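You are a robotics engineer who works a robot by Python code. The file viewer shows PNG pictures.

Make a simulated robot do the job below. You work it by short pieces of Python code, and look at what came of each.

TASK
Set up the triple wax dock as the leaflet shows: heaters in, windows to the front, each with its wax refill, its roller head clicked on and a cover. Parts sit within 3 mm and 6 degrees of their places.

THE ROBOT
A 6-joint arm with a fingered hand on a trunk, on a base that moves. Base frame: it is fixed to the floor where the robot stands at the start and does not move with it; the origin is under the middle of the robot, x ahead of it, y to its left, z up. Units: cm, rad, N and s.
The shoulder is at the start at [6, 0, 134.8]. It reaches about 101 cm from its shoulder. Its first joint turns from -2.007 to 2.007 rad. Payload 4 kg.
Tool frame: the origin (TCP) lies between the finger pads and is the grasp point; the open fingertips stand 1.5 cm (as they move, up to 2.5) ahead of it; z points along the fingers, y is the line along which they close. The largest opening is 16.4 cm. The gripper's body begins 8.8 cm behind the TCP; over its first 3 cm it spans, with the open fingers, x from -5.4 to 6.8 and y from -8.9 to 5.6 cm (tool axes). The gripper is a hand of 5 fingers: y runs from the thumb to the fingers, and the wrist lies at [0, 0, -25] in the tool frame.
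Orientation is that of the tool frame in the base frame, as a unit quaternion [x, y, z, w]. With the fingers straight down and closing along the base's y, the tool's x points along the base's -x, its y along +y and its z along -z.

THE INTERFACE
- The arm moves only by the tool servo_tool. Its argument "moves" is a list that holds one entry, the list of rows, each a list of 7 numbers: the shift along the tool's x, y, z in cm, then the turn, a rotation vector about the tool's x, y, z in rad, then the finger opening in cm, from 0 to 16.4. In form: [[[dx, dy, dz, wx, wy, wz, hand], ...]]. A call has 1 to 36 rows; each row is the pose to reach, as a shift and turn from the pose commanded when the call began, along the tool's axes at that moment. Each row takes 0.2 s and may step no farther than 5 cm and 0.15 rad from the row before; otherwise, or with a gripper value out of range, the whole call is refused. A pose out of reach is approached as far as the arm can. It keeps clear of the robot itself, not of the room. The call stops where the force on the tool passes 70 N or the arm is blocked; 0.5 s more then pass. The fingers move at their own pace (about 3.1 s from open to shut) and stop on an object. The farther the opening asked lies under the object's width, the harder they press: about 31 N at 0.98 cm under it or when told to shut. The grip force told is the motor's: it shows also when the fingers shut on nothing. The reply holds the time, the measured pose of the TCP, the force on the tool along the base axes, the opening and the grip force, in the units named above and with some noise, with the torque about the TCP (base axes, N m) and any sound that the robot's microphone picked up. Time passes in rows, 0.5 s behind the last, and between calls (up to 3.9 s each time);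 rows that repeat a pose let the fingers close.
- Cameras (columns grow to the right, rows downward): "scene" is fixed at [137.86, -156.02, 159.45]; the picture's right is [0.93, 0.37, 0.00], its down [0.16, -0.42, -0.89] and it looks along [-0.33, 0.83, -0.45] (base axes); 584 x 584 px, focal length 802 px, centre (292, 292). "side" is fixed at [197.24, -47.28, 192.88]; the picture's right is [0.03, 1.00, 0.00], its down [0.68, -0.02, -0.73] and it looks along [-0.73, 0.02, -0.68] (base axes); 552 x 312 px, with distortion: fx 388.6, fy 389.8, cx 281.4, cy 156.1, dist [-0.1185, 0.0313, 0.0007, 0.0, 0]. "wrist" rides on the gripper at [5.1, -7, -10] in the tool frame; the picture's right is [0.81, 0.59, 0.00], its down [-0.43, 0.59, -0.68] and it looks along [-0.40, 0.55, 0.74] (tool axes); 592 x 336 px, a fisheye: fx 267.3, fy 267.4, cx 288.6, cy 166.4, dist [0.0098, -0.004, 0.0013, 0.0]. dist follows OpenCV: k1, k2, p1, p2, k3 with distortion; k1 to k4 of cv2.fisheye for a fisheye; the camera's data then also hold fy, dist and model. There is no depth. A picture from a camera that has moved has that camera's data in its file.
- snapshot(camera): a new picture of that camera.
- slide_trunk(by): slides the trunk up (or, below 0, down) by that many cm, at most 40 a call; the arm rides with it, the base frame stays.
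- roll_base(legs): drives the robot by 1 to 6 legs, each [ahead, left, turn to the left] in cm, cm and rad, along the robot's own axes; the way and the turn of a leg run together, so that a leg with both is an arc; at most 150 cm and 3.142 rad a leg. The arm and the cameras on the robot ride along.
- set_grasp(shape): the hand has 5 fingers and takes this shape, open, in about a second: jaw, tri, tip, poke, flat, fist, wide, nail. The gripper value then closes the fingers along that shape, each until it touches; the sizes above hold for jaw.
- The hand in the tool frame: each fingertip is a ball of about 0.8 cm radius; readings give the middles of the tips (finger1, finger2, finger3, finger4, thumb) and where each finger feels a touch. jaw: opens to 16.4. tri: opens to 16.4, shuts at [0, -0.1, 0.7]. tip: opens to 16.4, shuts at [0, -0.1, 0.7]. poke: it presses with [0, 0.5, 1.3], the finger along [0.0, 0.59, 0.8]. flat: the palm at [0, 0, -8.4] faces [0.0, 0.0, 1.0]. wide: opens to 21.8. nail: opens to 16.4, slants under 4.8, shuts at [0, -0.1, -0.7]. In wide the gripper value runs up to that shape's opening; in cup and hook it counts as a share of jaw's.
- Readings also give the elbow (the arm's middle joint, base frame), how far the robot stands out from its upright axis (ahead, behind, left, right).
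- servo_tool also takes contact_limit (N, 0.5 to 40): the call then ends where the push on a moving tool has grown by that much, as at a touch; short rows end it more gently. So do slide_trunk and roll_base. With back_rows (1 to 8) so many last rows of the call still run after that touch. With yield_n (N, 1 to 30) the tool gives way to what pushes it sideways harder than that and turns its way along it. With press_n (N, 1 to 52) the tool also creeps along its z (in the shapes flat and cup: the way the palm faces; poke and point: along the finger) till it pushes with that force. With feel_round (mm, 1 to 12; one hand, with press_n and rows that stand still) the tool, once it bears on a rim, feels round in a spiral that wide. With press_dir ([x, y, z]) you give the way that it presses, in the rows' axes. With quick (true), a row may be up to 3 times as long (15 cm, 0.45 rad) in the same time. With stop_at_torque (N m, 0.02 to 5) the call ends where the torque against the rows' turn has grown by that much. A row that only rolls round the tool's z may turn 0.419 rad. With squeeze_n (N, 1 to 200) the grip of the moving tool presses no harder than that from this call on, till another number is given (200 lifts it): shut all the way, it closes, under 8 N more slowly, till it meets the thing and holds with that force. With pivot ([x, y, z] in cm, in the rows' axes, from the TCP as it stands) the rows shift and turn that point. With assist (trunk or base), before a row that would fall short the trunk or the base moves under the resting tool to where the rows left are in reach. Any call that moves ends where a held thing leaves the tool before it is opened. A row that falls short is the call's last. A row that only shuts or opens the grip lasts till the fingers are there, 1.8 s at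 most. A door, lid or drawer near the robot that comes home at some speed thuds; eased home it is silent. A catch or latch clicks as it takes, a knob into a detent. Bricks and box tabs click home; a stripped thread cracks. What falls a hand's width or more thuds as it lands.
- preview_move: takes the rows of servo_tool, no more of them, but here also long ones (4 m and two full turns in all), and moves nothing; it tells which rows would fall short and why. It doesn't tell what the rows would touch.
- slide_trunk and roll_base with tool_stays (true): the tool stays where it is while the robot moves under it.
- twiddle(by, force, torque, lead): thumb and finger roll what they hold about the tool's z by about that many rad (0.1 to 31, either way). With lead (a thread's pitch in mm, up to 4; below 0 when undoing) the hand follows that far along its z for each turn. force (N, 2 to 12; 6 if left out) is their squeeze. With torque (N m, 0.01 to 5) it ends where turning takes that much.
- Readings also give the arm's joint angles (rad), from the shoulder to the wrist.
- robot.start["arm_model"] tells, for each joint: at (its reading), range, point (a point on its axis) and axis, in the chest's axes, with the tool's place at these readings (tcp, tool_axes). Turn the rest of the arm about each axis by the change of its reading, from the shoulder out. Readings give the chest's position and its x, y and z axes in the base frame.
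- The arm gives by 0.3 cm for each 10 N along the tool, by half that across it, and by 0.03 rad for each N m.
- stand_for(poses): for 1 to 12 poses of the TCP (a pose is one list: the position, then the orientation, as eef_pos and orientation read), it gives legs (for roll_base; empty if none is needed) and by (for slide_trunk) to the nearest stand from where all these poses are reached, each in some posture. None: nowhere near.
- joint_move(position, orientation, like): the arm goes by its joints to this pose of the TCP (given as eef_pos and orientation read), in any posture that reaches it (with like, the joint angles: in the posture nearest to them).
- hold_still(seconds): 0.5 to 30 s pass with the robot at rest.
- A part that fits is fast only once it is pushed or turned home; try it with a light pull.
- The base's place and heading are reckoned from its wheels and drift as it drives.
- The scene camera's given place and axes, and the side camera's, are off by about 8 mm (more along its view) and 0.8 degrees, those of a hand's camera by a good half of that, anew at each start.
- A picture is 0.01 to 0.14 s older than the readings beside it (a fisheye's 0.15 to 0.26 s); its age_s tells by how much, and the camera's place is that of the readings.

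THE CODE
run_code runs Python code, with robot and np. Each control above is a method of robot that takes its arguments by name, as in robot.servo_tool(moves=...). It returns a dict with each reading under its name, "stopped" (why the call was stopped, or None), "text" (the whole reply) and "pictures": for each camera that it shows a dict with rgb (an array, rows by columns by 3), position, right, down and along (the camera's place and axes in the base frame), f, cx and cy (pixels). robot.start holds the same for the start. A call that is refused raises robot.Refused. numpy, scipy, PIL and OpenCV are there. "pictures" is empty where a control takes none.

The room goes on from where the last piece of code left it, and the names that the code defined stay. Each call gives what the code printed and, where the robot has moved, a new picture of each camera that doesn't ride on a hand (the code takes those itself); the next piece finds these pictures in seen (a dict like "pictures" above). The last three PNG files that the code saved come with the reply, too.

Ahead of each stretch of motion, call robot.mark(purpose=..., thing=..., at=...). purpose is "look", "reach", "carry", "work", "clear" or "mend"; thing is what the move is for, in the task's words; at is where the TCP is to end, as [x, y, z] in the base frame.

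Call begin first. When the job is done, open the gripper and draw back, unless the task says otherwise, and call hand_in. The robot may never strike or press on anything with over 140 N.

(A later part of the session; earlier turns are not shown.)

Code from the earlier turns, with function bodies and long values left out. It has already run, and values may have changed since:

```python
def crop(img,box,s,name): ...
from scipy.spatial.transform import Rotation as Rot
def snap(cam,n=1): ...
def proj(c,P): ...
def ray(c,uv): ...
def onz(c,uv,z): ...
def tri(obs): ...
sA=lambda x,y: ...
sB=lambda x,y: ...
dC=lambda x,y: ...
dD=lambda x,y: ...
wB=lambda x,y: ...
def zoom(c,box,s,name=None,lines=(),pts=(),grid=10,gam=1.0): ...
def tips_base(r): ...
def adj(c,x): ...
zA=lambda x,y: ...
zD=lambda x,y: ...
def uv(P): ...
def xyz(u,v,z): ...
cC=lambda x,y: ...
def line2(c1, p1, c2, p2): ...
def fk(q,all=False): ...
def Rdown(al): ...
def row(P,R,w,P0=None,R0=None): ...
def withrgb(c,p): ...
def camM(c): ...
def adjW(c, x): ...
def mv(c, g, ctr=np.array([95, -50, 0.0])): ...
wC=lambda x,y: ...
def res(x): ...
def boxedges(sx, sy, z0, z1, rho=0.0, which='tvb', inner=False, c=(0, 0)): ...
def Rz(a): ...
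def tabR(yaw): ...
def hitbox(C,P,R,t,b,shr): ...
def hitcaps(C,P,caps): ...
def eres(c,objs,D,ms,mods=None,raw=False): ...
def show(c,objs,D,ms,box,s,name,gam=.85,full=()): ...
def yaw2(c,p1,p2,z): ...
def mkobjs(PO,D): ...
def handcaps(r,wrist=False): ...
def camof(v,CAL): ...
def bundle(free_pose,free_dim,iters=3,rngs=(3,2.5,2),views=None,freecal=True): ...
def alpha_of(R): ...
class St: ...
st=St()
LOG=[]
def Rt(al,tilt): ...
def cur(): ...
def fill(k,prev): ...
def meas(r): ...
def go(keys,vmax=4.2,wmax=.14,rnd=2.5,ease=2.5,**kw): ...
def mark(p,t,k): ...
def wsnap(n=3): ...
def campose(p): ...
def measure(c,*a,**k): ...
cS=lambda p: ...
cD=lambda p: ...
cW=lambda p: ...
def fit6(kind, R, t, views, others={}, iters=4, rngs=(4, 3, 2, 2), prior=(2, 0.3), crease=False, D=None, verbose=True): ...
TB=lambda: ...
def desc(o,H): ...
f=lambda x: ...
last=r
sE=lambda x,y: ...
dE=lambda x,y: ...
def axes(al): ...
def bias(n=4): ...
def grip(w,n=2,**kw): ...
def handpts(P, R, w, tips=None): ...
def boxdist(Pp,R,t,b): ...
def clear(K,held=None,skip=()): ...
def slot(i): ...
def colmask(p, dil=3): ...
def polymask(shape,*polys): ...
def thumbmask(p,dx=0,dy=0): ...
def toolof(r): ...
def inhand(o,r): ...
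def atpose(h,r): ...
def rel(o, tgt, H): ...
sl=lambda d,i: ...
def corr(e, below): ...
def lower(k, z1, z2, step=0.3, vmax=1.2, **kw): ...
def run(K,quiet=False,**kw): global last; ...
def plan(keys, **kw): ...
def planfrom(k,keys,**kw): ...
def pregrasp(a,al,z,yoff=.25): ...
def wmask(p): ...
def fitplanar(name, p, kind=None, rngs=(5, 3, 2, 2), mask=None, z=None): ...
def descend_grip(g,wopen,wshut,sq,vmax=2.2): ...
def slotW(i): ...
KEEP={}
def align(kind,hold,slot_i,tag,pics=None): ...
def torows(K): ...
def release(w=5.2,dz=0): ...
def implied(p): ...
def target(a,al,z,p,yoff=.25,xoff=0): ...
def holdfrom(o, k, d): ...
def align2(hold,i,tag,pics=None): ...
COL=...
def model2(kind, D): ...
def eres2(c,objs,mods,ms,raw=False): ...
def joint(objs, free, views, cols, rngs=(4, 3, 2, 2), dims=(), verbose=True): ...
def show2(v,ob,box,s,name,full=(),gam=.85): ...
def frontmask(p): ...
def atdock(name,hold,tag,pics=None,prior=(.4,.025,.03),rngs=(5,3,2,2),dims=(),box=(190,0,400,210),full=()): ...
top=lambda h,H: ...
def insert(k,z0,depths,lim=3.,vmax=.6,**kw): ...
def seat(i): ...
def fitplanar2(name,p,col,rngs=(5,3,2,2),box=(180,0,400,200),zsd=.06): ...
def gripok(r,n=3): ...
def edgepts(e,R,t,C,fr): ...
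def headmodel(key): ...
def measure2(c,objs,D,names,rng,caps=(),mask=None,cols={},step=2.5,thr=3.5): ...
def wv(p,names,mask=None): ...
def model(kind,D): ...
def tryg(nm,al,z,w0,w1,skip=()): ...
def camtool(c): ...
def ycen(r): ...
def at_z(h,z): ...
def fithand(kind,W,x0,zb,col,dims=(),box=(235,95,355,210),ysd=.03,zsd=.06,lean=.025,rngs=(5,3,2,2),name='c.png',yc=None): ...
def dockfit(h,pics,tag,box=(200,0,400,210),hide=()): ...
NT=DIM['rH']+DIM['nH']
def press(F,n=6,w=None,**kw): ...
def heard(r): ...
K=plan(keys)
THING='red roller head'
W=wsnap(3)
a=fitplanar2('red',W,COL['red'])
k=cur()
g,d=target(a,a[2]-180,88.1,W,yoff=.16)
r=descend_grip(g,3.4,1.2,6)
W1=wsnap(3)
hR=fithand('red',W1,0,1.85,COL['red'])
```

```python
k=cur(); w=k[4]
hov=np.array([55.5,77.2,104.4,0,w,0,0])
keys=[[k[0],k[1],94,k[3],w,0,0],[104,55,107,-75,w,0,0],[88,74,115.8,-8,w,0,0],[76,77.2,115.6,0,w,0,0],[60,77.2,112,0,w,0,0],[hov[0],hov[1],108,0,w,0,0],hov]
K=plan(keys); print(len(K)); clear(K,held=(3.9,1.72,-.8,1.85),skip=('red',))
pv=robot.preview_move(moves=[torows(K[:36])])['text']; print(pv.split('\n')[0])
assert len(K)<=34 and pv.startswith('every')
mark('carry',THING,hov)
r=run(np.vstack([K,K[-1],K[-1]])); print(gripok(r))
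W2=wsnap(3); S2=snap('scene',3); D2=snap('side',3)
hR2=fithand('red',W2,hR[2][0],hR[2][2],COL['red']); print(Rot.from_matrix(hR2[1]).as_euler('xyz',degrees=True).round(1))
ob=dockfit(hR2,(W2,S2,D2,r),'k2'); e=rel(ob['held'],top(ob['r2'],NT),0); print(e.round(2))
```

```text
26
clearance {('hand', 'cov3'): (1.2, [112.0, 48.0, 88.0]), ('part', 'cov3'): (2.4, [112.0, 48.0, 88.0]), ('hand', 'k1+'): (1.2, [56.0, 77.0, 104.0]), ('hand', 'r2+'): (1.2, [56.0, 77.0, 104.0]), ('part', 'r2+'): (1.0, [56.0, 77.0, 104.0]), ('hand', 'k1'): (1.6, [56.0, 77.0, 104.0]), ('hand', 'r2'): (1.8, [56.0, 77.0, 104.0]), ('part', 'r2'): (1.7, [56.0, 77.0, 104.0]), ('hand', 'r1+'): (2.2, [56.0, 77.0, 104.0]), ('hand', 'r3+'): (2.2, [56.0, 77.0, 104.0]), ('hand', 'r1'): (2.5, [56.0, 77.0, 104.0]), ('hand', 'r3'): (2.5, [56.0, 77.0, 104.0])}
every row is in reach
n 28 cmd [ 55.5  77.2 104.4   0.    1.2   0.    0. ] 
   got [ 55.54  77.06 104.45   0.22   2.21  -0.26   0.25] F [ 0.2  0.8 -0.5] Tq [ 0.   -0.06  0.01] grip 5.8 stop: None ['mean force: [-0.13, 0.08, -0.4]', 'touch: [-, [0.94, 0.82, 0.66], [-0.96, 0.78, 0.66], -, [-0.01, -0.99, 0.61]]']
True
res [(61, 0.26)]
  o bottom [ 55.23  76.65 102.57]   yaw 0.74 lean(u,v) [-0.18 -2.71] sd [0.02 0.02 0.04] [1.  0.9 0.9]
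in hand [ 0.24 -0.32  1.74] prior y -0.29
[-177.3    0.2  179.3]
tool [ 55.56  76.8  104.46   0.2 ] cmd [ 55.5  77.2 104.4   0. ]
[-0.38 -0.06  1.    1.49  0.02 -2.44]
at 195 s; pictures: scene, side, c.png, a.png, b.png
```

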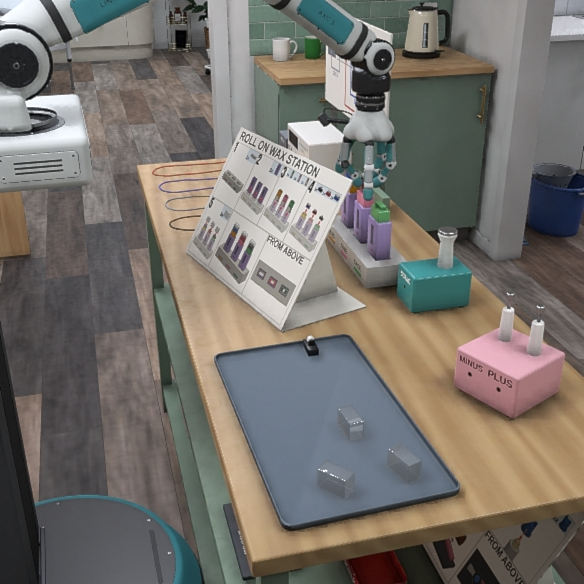

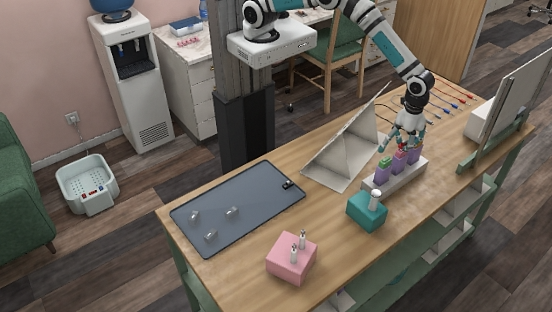

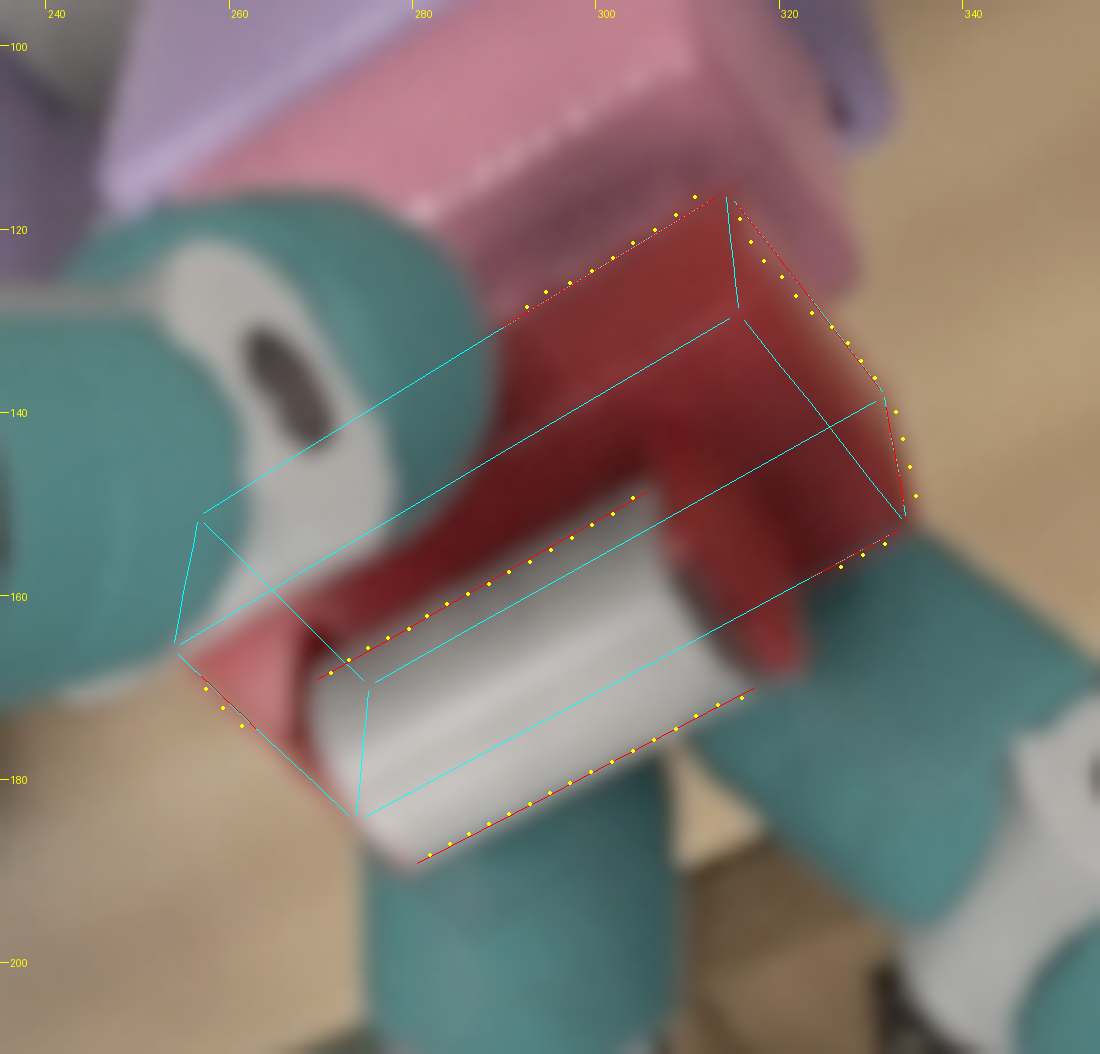

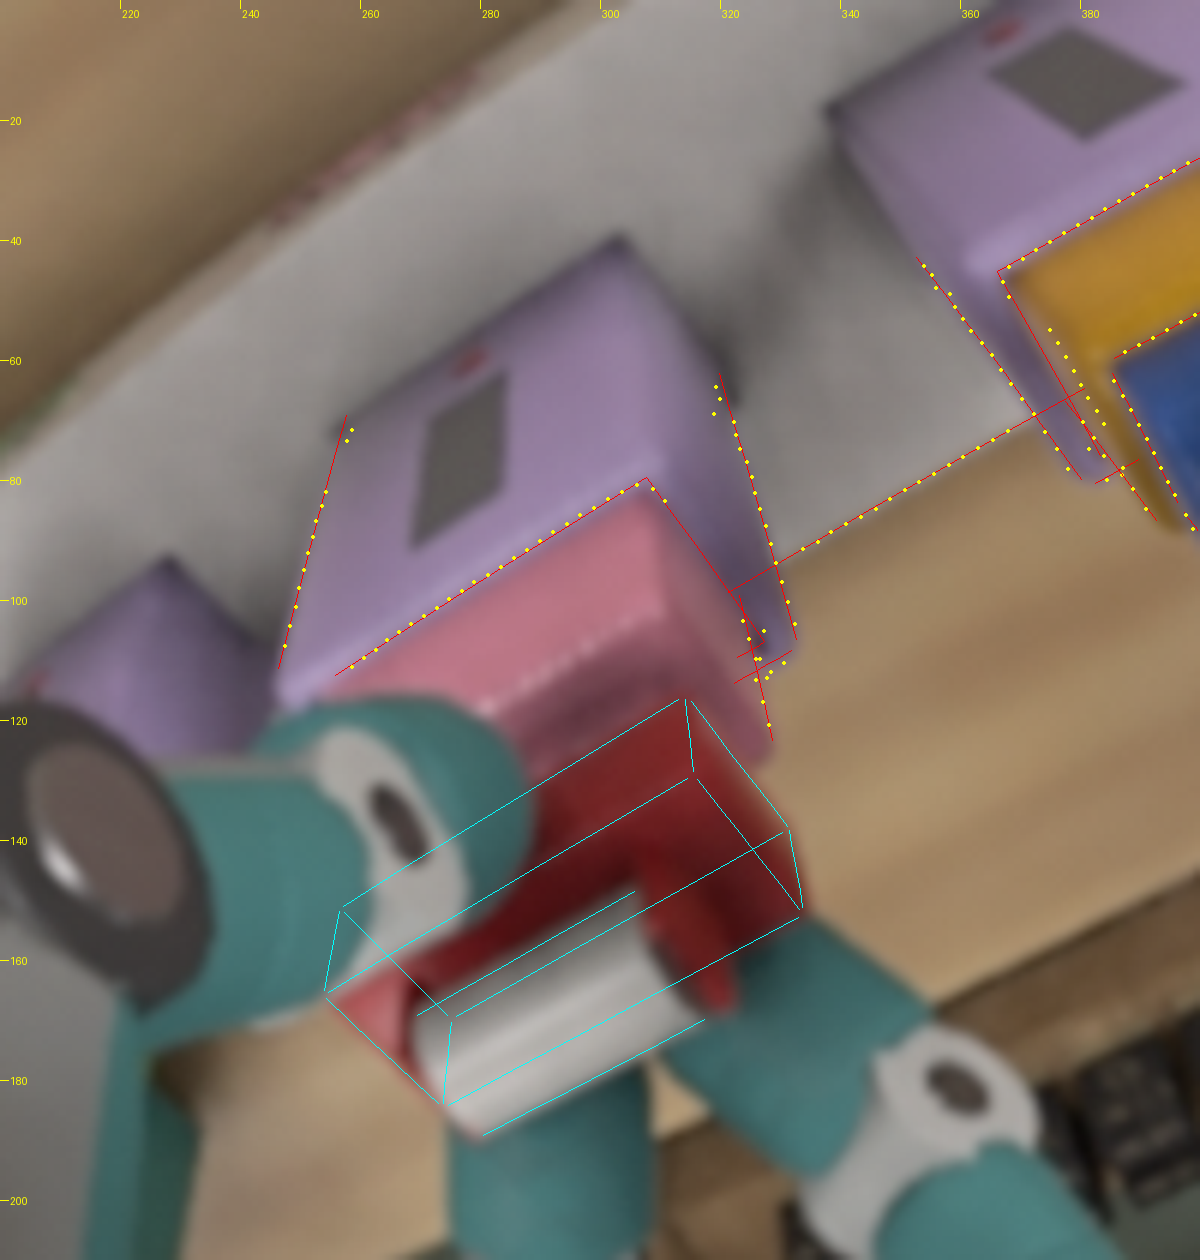

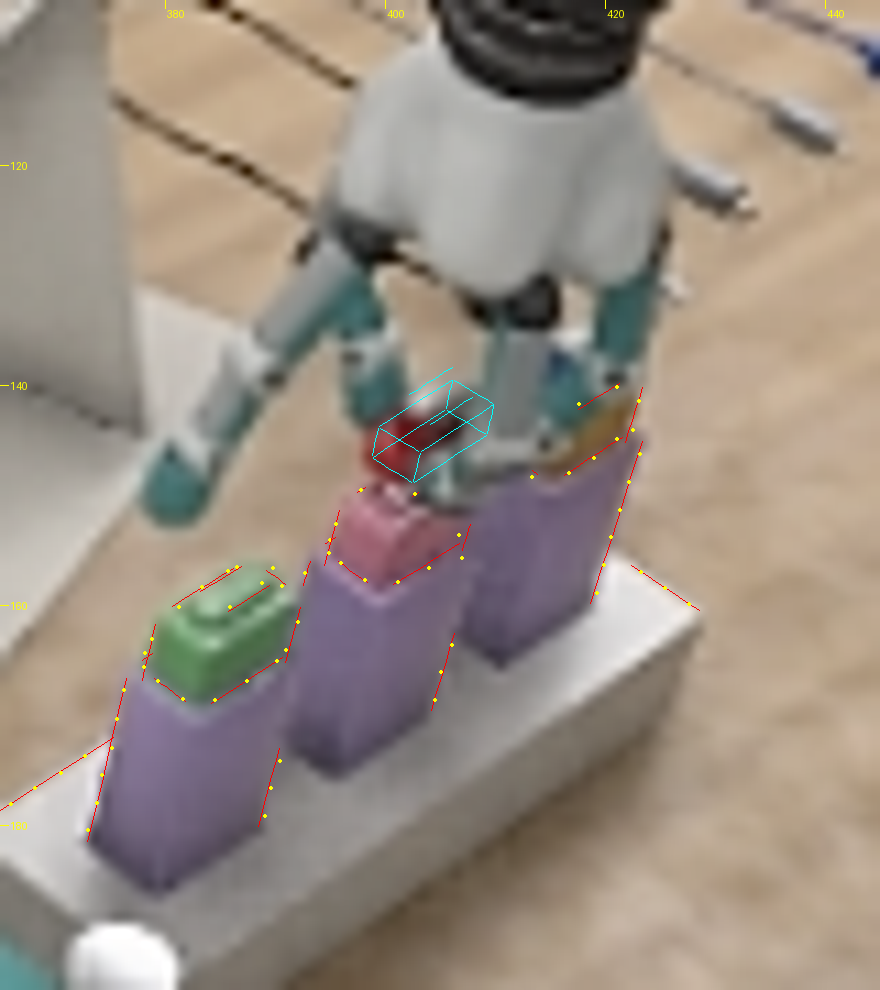

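```python
for t in ['k1','k1b','k1c','k1d','k2']:
    ob_=KEEP[t][4]; rr='r2' if t=='k2' else 'r1'; print(t,rel(ob_['held'],top(ob_[rr],NT),0).round(2),KEEP[t][-1][2].round(2), meas(KEEP[t][3])[:4].round(2))
for l in LOG[-14:]: print(l[0][:5].round(2),l[1][:5].round(2),l[2],l[3].keys(),uv(l[5]).round(1))
zoom(cW(KEEP['k1d'][0]),(235,60,355,210),7,'a.png'); zoom(cW(W2),(235,60,355,210),7,'b.png')
```

```text
k1 [-0.11 -0.06  0.54  1.07 -0.41 -0.5 ] [ 0.2  -0.38  1.86] [ 46.77  76.89 104.4   -0.04]
k1b [ 0.2  -0.03 -0.23  0.98  5.05  0.49] [ 0.28 -0.37  1.79] [ 46.98  77.05 103.4   -0.65]
k1c [-0.06  0.07 -0.34  0.83  0.4   2.45] [ 0.27 -0.35  1.84] [ 46.77  77.18 103.36  -1.39]
k1d [-0.06  0.1  -0.69  0.13  2.95  0.87] [ 0.25 -0.31  1.69] [ 46.71  77.06 102.91  -1.21]
k2 [-0.38 -0.06  1.    1.49  0.02 -2.44] [ 0.24 -0.32  1.74] [ 55.54  77.06 104.45   0.22]
[ 64.51  77.3  101.    -0.43   3.9 ] [ 64.65  77.2  101.13  -0.2    4.05] None dict_keys([]) [-0.5  0.3 -0.9]
[ 108.54   41.57   94.5  -162.67    3.9 ] [ 108.84   41.58   94.54 -162.51    4.05] None dict_keys([]) [-0.   0.1 -0.2]
[ 108.54   41.63   87.6  -163.36    2.9 ] [ 108.55   41.4    88.42 -163.13    2.88] stopped in row 9: the force on the tool changed by as much as was asked; the commanded pose now lies on the row's line, as far along as the tool got dict_keys(['contact_limit']) [ 0.2  0.6 -0.1]
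[ 108.2    42.78   87.6  -163.36    2.9 ] [ 108.22   42.52   88.01 -163.13    2.87] stopped in row 6: the force on the tool changed by as much as was asked; the commanded pose now lies on the row's line, as far along as the tool got dict_keys(['contact_limit']) [-0.2  0.3  3.3]
[ 108.26   42.57   87.81 -163.36    1.2 ] [ 108.21   42.51   87.99 -163.13    1.93] None dict_keys(['squeeze_n']) [-0.9  0.3  2.3]
[ 46.88  77.15 104.2    0.     1.2 ] [ 46.77  76.89 104.4   -0.04   1.79] None dict_keys([]) [ 0.  -0.1  0.1]
[ 46.99  77.22 102.61  -0.8    1.2 ] [ 46.98  77.05 103.4   -0.65   1.82] stopped in row 9: the force on the tool changed by as much as was asked; the commanded pose now lies on the row's line, as far along as the tool got dict_keys(['contact_limit']) [0.4 0.2 1.5]
[ 46.64  77.24 102.46  -1.3    1.2 ] [ 46.77  77.18 103.36  -1.39   1.87] stopped in row 9: the force on the tool changed by as much as was asked; the commanded pose now lies on the row's line, as far along as the tool got dict_keys(['contact_limit']) [-0.4  0.3  0.4]
[ 46.64  77.24 103.26  -1.3    0.8 ] [ 46.71  77.06 102.91  -1.21   1.92] None dict_keys(['press_n', 'press_dir', 'squeeze_n']) [-0.1 -0.2 13.9]
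[ 46.56  77.13 105.9   -0.4    0.  ] [ 46.7   76.85 105.6   -0.3    0.  ] None dict_keys(['squeeze_n']) [ 0.4 -0.3  1.4]
[ 46.56  77.13 105.9   -0.4    0.  ] [ 46.59  77.22 105.38  -0.19   0.  ] None dict_keys(['press_n', 'press_dir', 'squeeze_n']) [ 0.2  1.1 23.9]
[ 111.91   48.21   94.5  -106.5     3.4 ] [ 111.95   48.34   94.12 -106.37    3.46] None dict_keys([]) [-0.6 -0.1  0.2]
[ 111.8    48.19   87.99 -108.01    1.2 ] [ 111.86   47.95   88.12 -107.99    2.24] None dict_keys(['squeeze_n']) [-0.4  0.5  0.1]
[ 55.5  77.2 104.4   0.    1.2] [ 55.54  77.06 104.45   0.22   2.21] None dict_keys([]) [ 0.2  0.8 -0.5]
at 195 s; pictures: a.png, b.png
```

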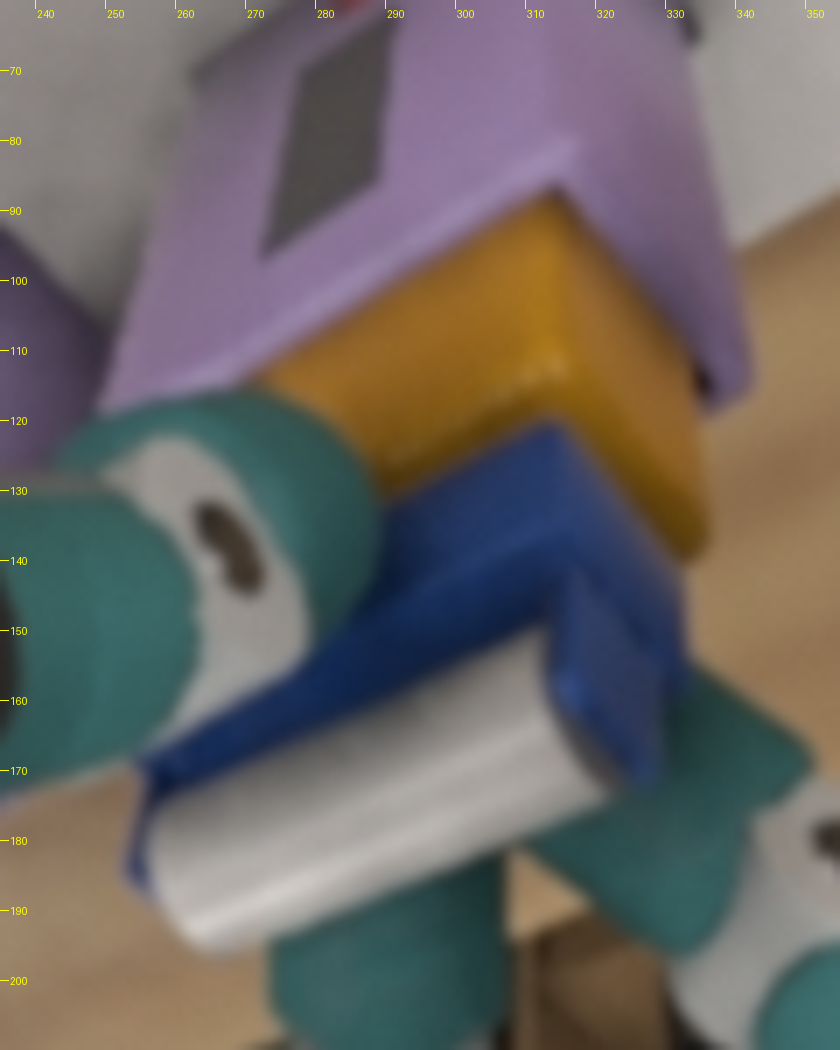

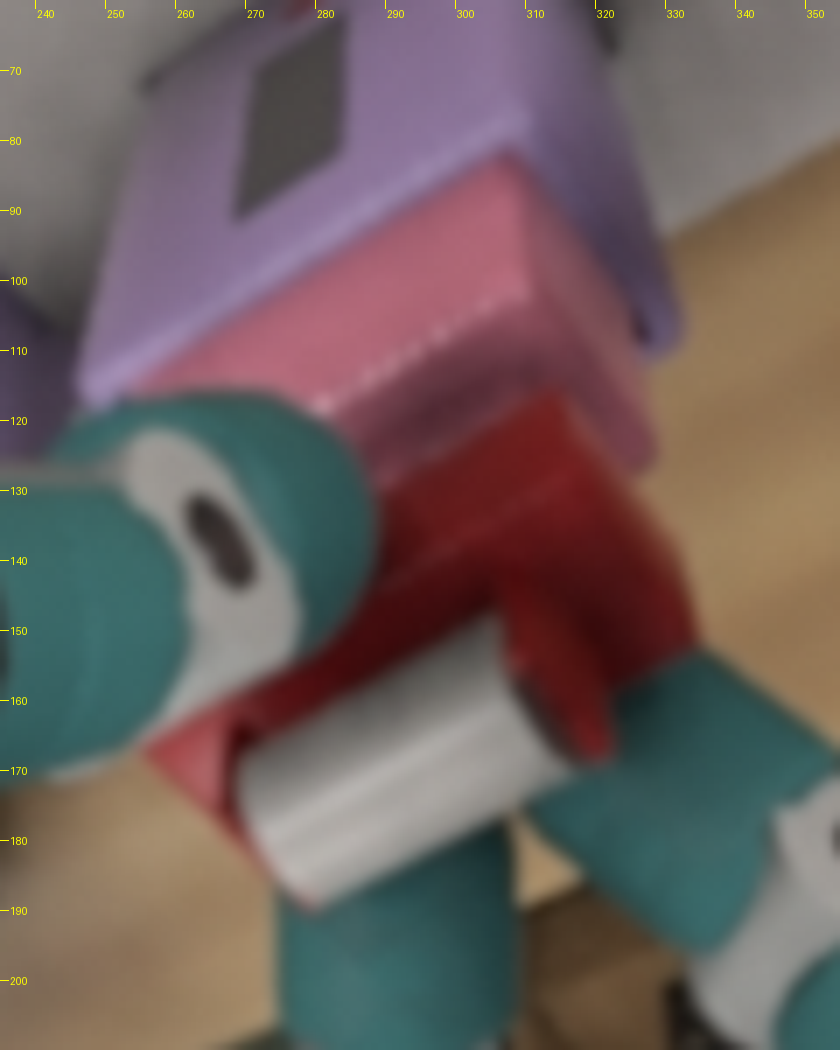

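```python
k=cur(); k[0]+=.2; k[1]+=.08; k[3]-=1.0; k[2]=103.85
r=run(np.vstack([np.linspace(cur(),k,4)[1:],k]),contact_limit=2.5)
W3=wsnap(4); S3=snap('scene',3); D3=snap('side',3)
hR3=fithand('red',W3,hR[2][0],hR[2][2],COL['red']); print(Rot.from_matrix(hR3[1]).as_euler('xyz',degrees=True).round(1))
ob=dockfit(hR3,(W3,S3,D3,r),'k2b',box=(220,30,380,210)); e=rel(ob['held'],top(ob['r2'],NT),0); print(e.round(2))
```

```text
n 4 cmd [ 55.7   77.28 103.85  -1.     1.2    0.     0.  ] 
   got [ 55.74  77.04 103.87  -0.96   2.18   0.26  -0.  ] F [ 0.3 -0.2 -1. ] Tq [-0.01  0.01 -0.01] grip 6.0 stop: None ['touch: [-, [1.1, 0.79, 0.62], [-1.04, 0.82, 0.59], -, [-0.04, -1.13, 0.58]]']
res [(58, 0.2)]
  o bottom [ 55.57  76.67 102.19]   yaw 1.32 lean(u,v) [-0.99 -1.46] sd [0.02 0.02 0.04] [1.1 0.9 0.9]
in hand [ 0.16 -0.34  1.79] prior y -0.32
[-178.6    1.   178.7]
tool [ 55.86  76.74 103.9   -0.96] cmd [ 55.7   77.28 103.85  -1.  ]
[ 0.01 -0.14  0.38  1.22 -1.1  -1.63]
at 196 s; pictures: scene, side, c.png, a.png, b.png
```

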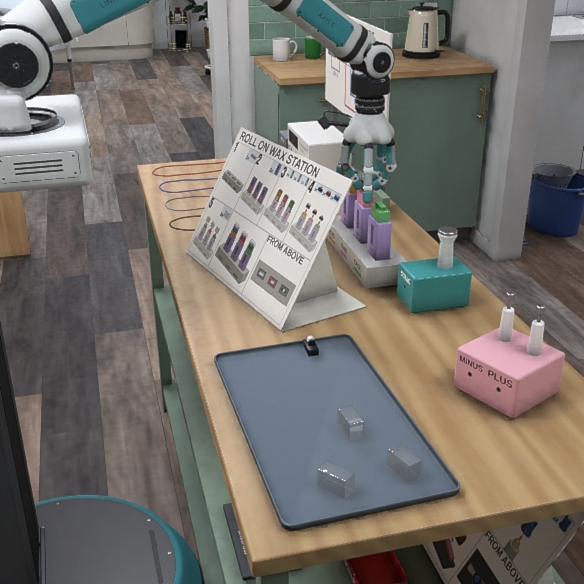

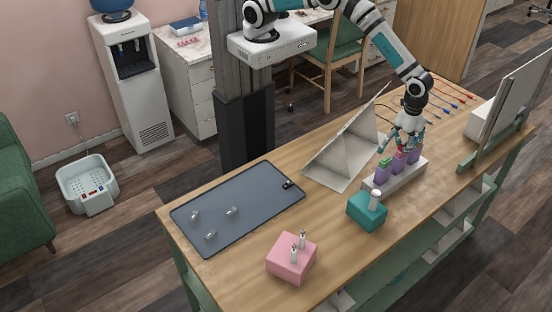

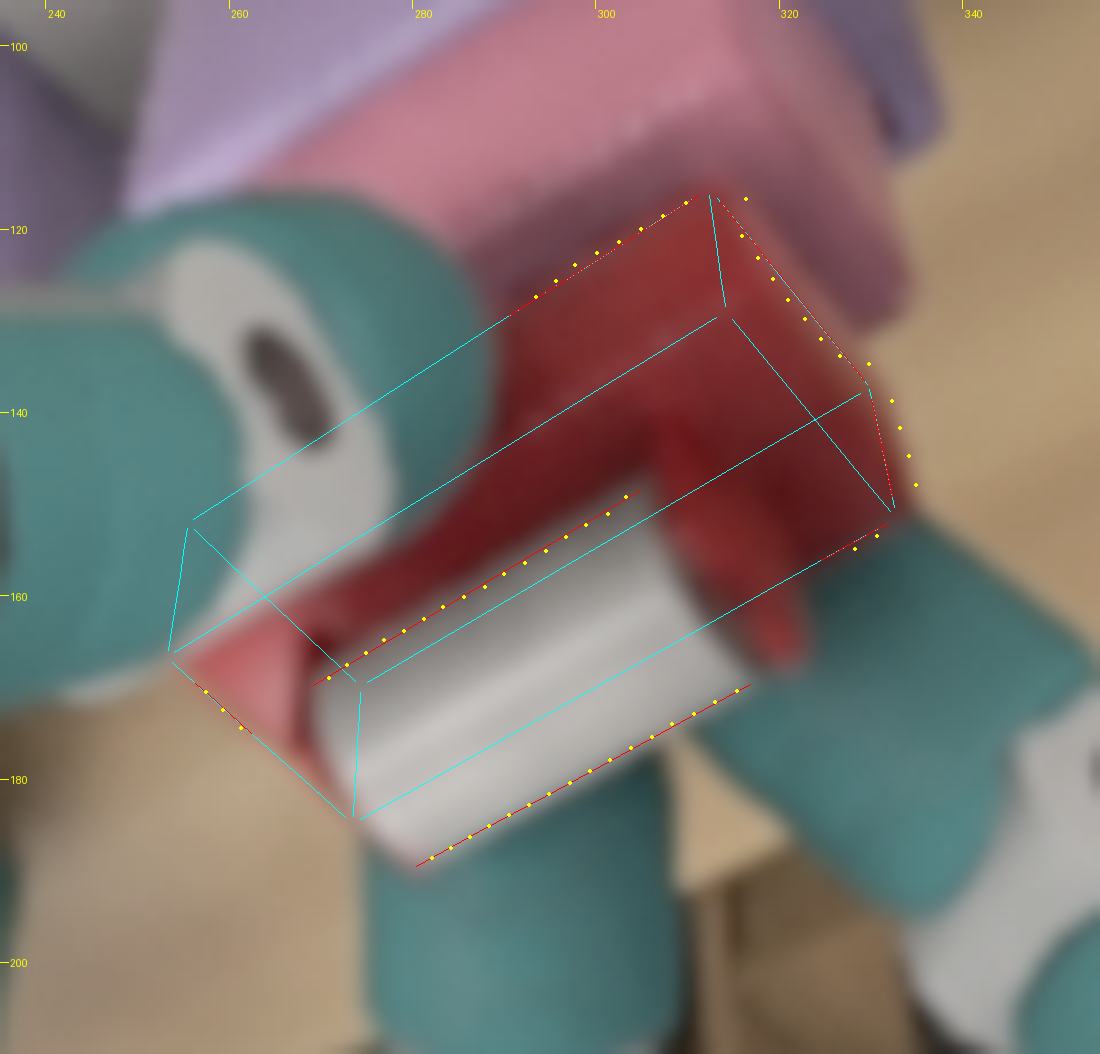

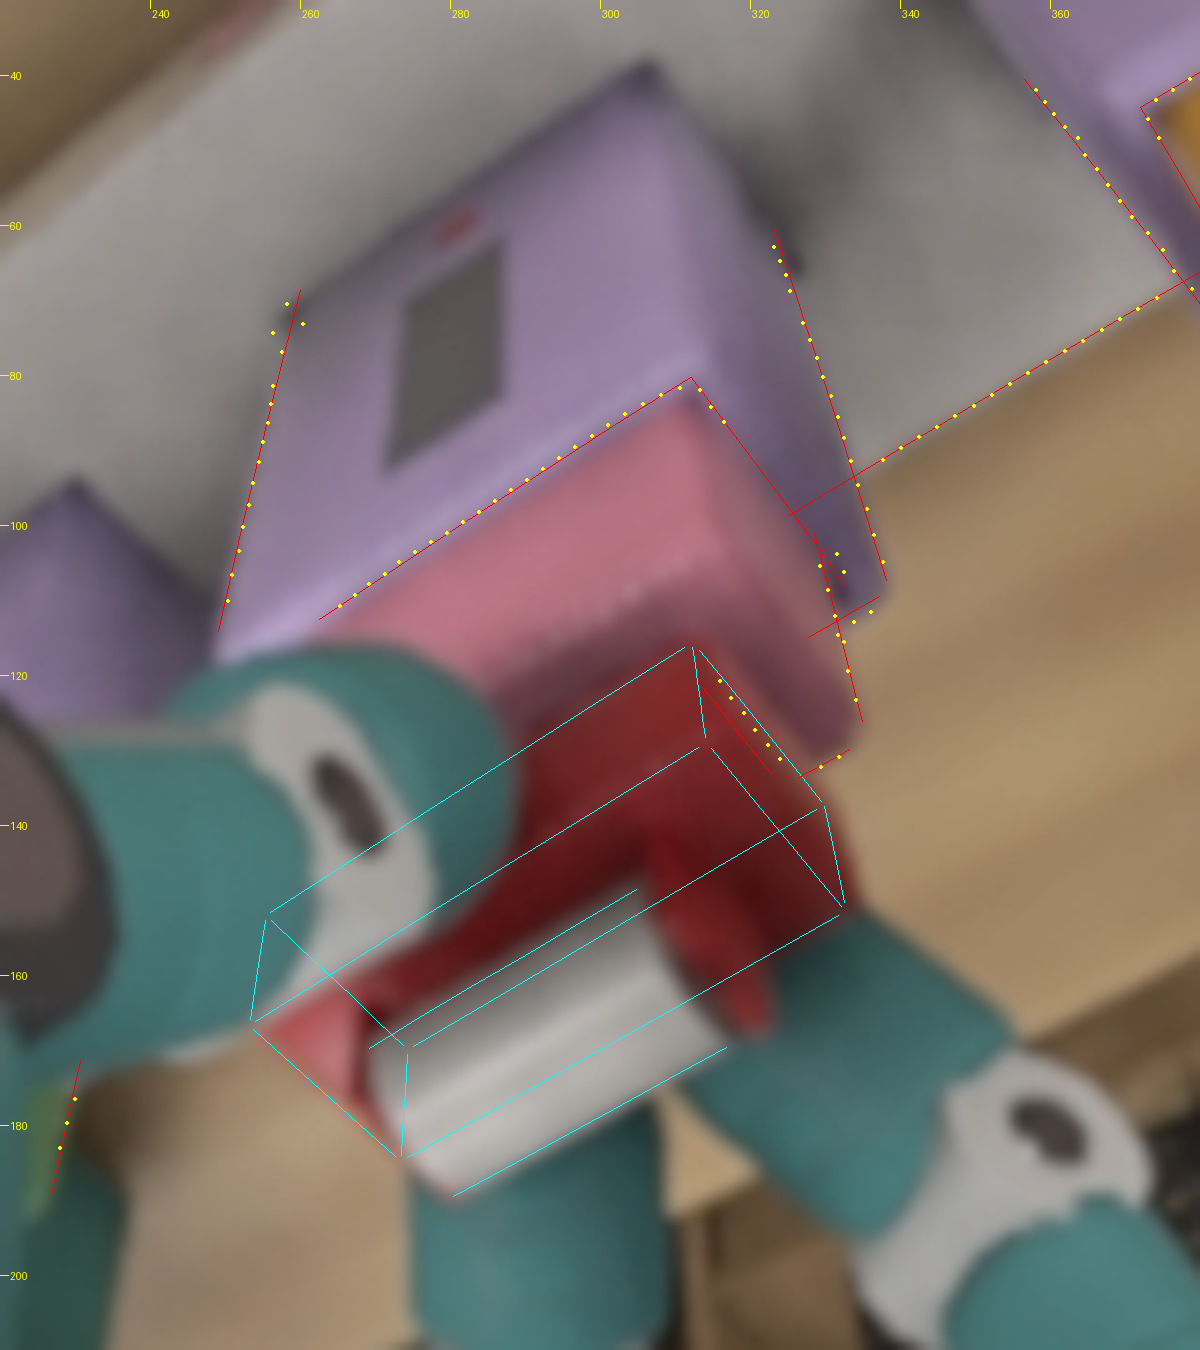

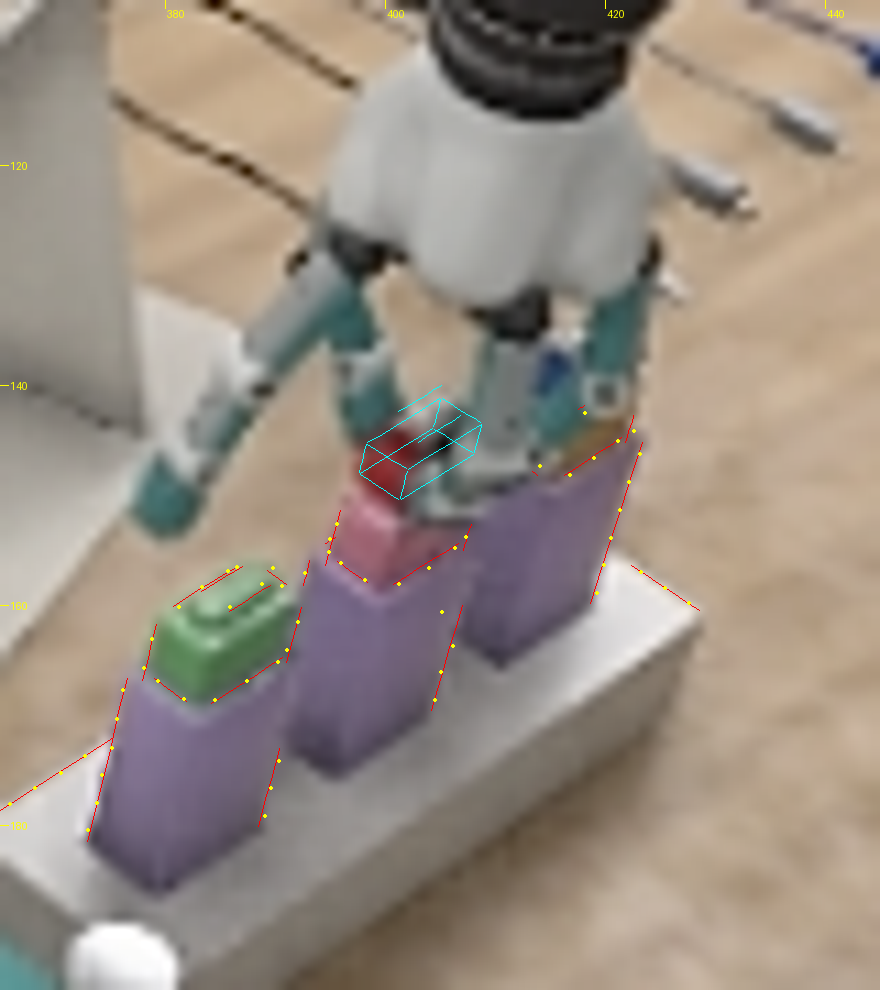

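```python
k=cur(); k[1]+=.15; k[3]-=.5
K=np.tile(k,(7,1)); K[:,2]=[103.75,103.6,103.45,103.3,103.15,103.0,102.85]
r=run(K,contact_limit=2.5)
W4=wsnap(4); S4=snap('scene',3); D4=snap('side',3)
hR4=fithand('red',W4,.24,1.77,COL['red']); print(Rot.from_matrix(hR4[1]).as_euler('xyz',degrees=True).round(1))
ob=dockfit(hR4,(W4,S4,D4,r),'k2c',box=(220,30,380,210)); e=rel(ob['held'],top(ob['r2'],NT),0); print(e.round(2))
```

```text
n 7 cmd [ 55.7   77.43 103.37  -1.5    1.2    0.     0.  ] 
   got [ 55.79  77.12 103.47  -1.42   2.18   0.05  -0.1 ] F [-0.7  0.3  1.1] Tq [-0.03  0.03 -0.05] grip 6.0 stop: stopped in row 5: the force on the tool changed by as much as was asked; the commanded pose now lies on the row's line, as far along as the tool got ['touch: [-, [1.0, 0.83, 0.59], [-0.97, 0.77, 0.65], -, [-0.03, -1.11, 0.62]]']
res [(58, 0.34)]
  o bottom [ 55.54  76.8  101.77]   yaw 1.03 lean(u,v) [-0.77 -1.26] sd [0.02 0.02 0.04] [1.1 0.9 0.9]
in hand [ 0.21 -0.32  1.77] prior y -0.29
[-178.8    0.8  179. ]
tool [ 55.87  76.86 103.51  -1.53] cmd [ 55.7   77.43 103.37  -1.5 ]
[-0.07 -0.06  0.    0.25 -1.17 -1.49]
at 198 s; pictures: scene, side, c.png, a.png, b.png
```

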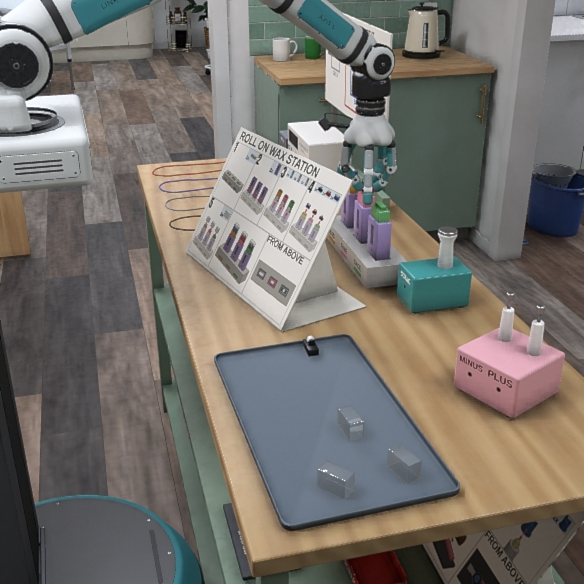

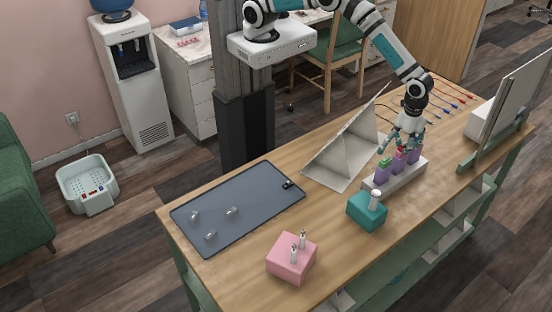

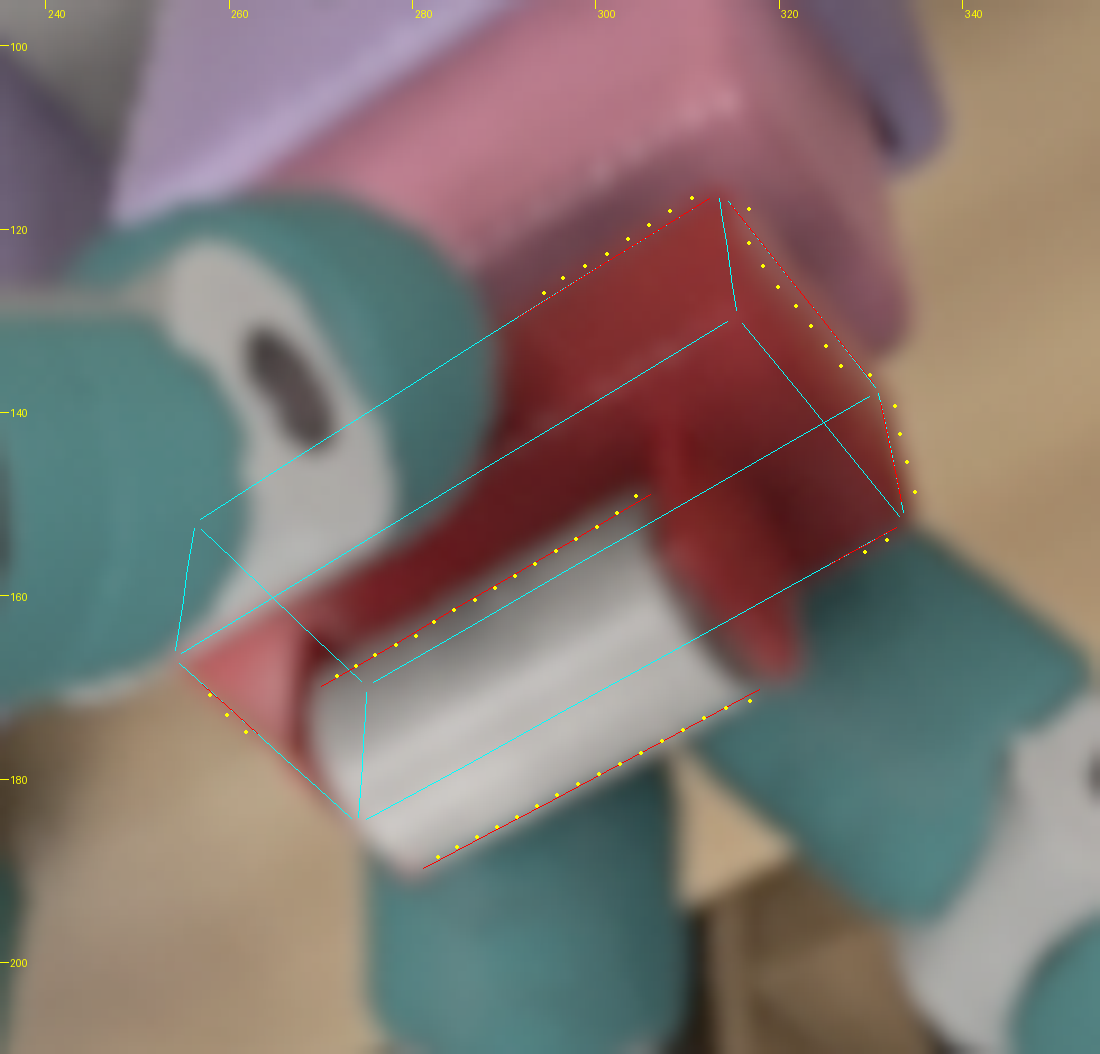

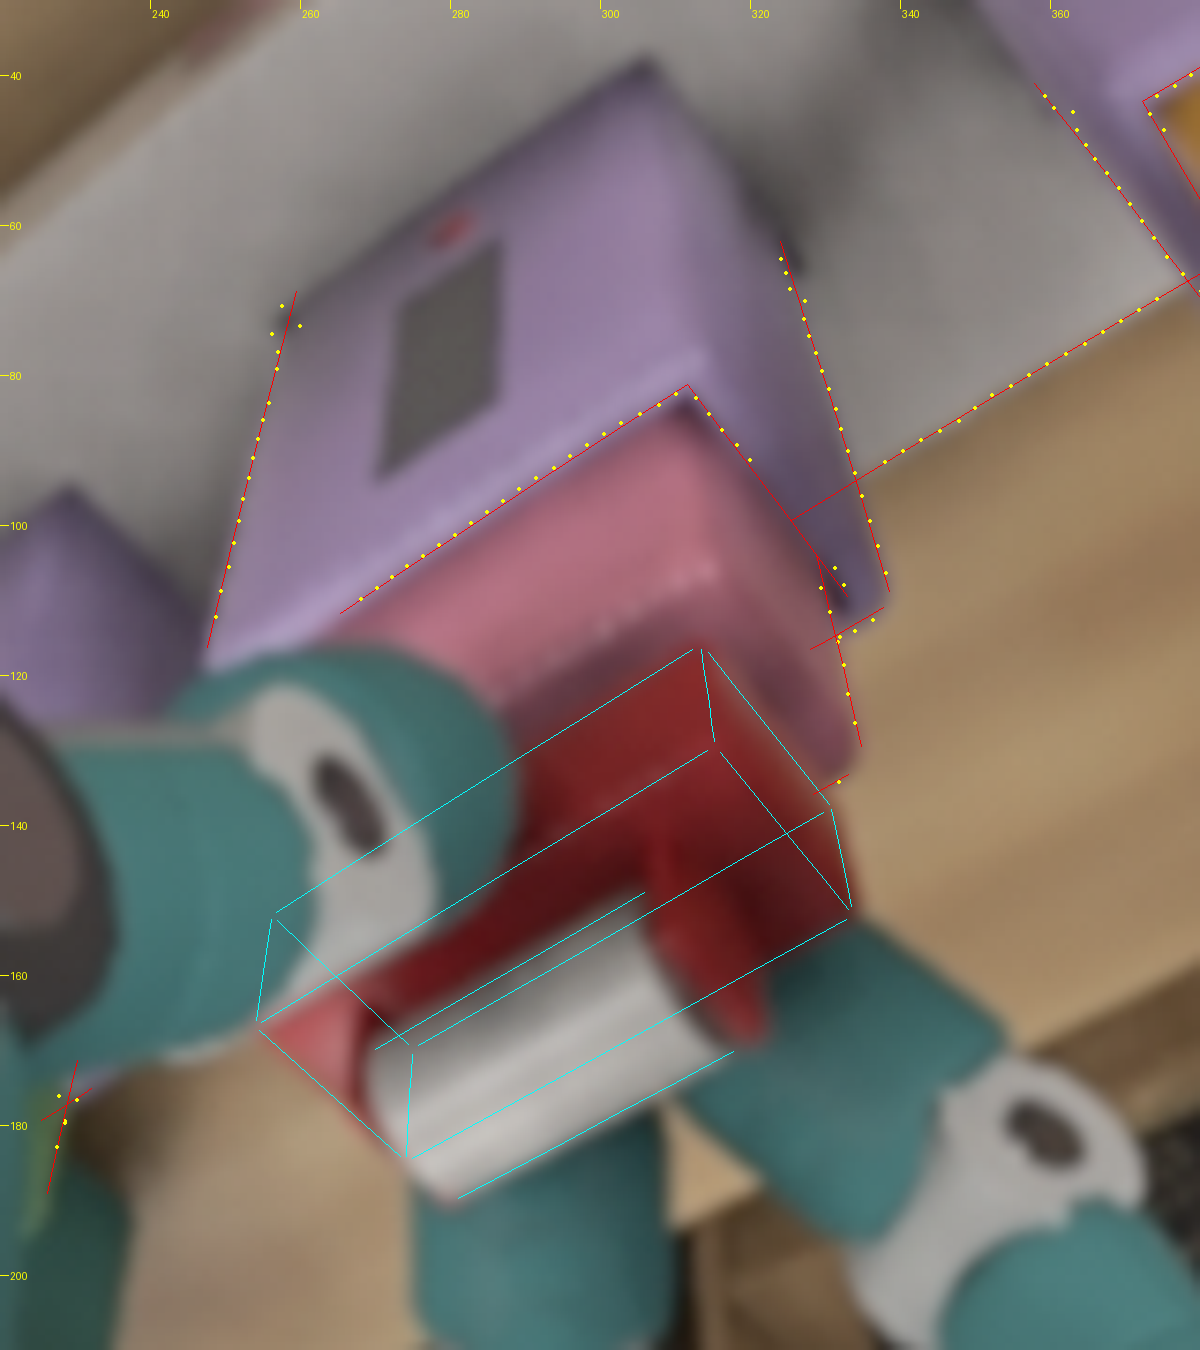

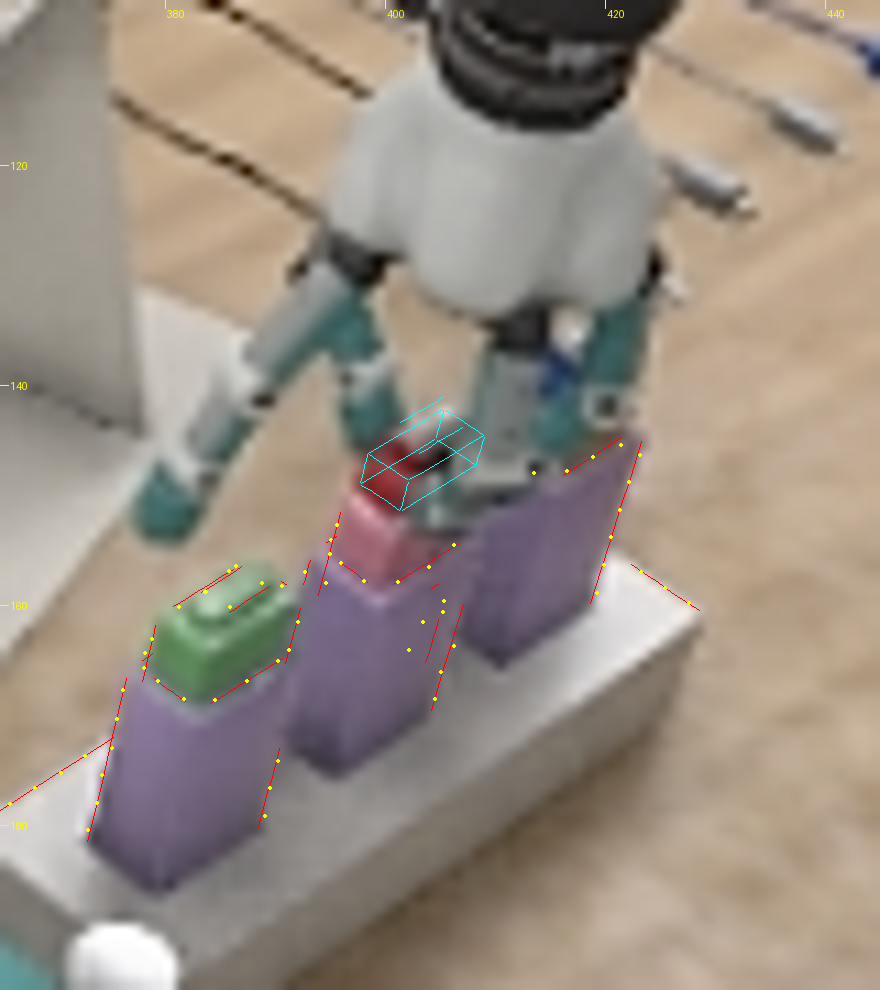

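```python
k=cur(); mark('work',THING,(k[0],k[1],102.9))
z0=meas(last)[2]
r=press(12,5,w=0.8,squeeze_n=12)
W5=wsnap(3); zoom(cW(W5),(235,60,355,210),7,'a.png')
print('sank',z0-meas(r)[2], r.get('touch'))
```

```text
n 5 cmd [ 55.7   77.43 102.45  -1.5    0.8    0.     0.  ] 
   got [ 55.62  77.25 102.83  -1.42   2.31   0.15  -0.05] F [ 0.2 -1.   9.2] Tq [-0.06  0.01  0.03] grip 11.9 stop: None ['mean force: [-0.74, -0.81, 10.52]', 'touch: [-, [0.87, 0.82, 0.56], [-0.87, 0.8, 0.48], -, [-0.03, -1.16, 0.53]]', 'heard: snap']
['force: [-0.7, -0.8, 9.2]', 'mean force: [-0.74, -0.81, 10.52]', 'width: 2.31', 'finger_force: 11.9', 'fingertips: [[8.89, -2.8, 0.48], [0.88, 1.32, 0.5], [-0.9, 1.37, 0.49], [-8.94, -2.91, 0.58], [0.01, -1.49, 0.5]]', 'touch: [-, [0.87, 0.82, 0.56], [-0.87, 0.8, 0.48], -, [-0.03, -1.16, 0.53]]', 'heard: snap']
sank 0.6400000000000006 [None, [0.87, 0.82, 0.56], [-0.87, 0.8, 0.48], None, [-0.03, -1.16, 0.53]]
at 200 s; pictures: scene, side, a.png
```

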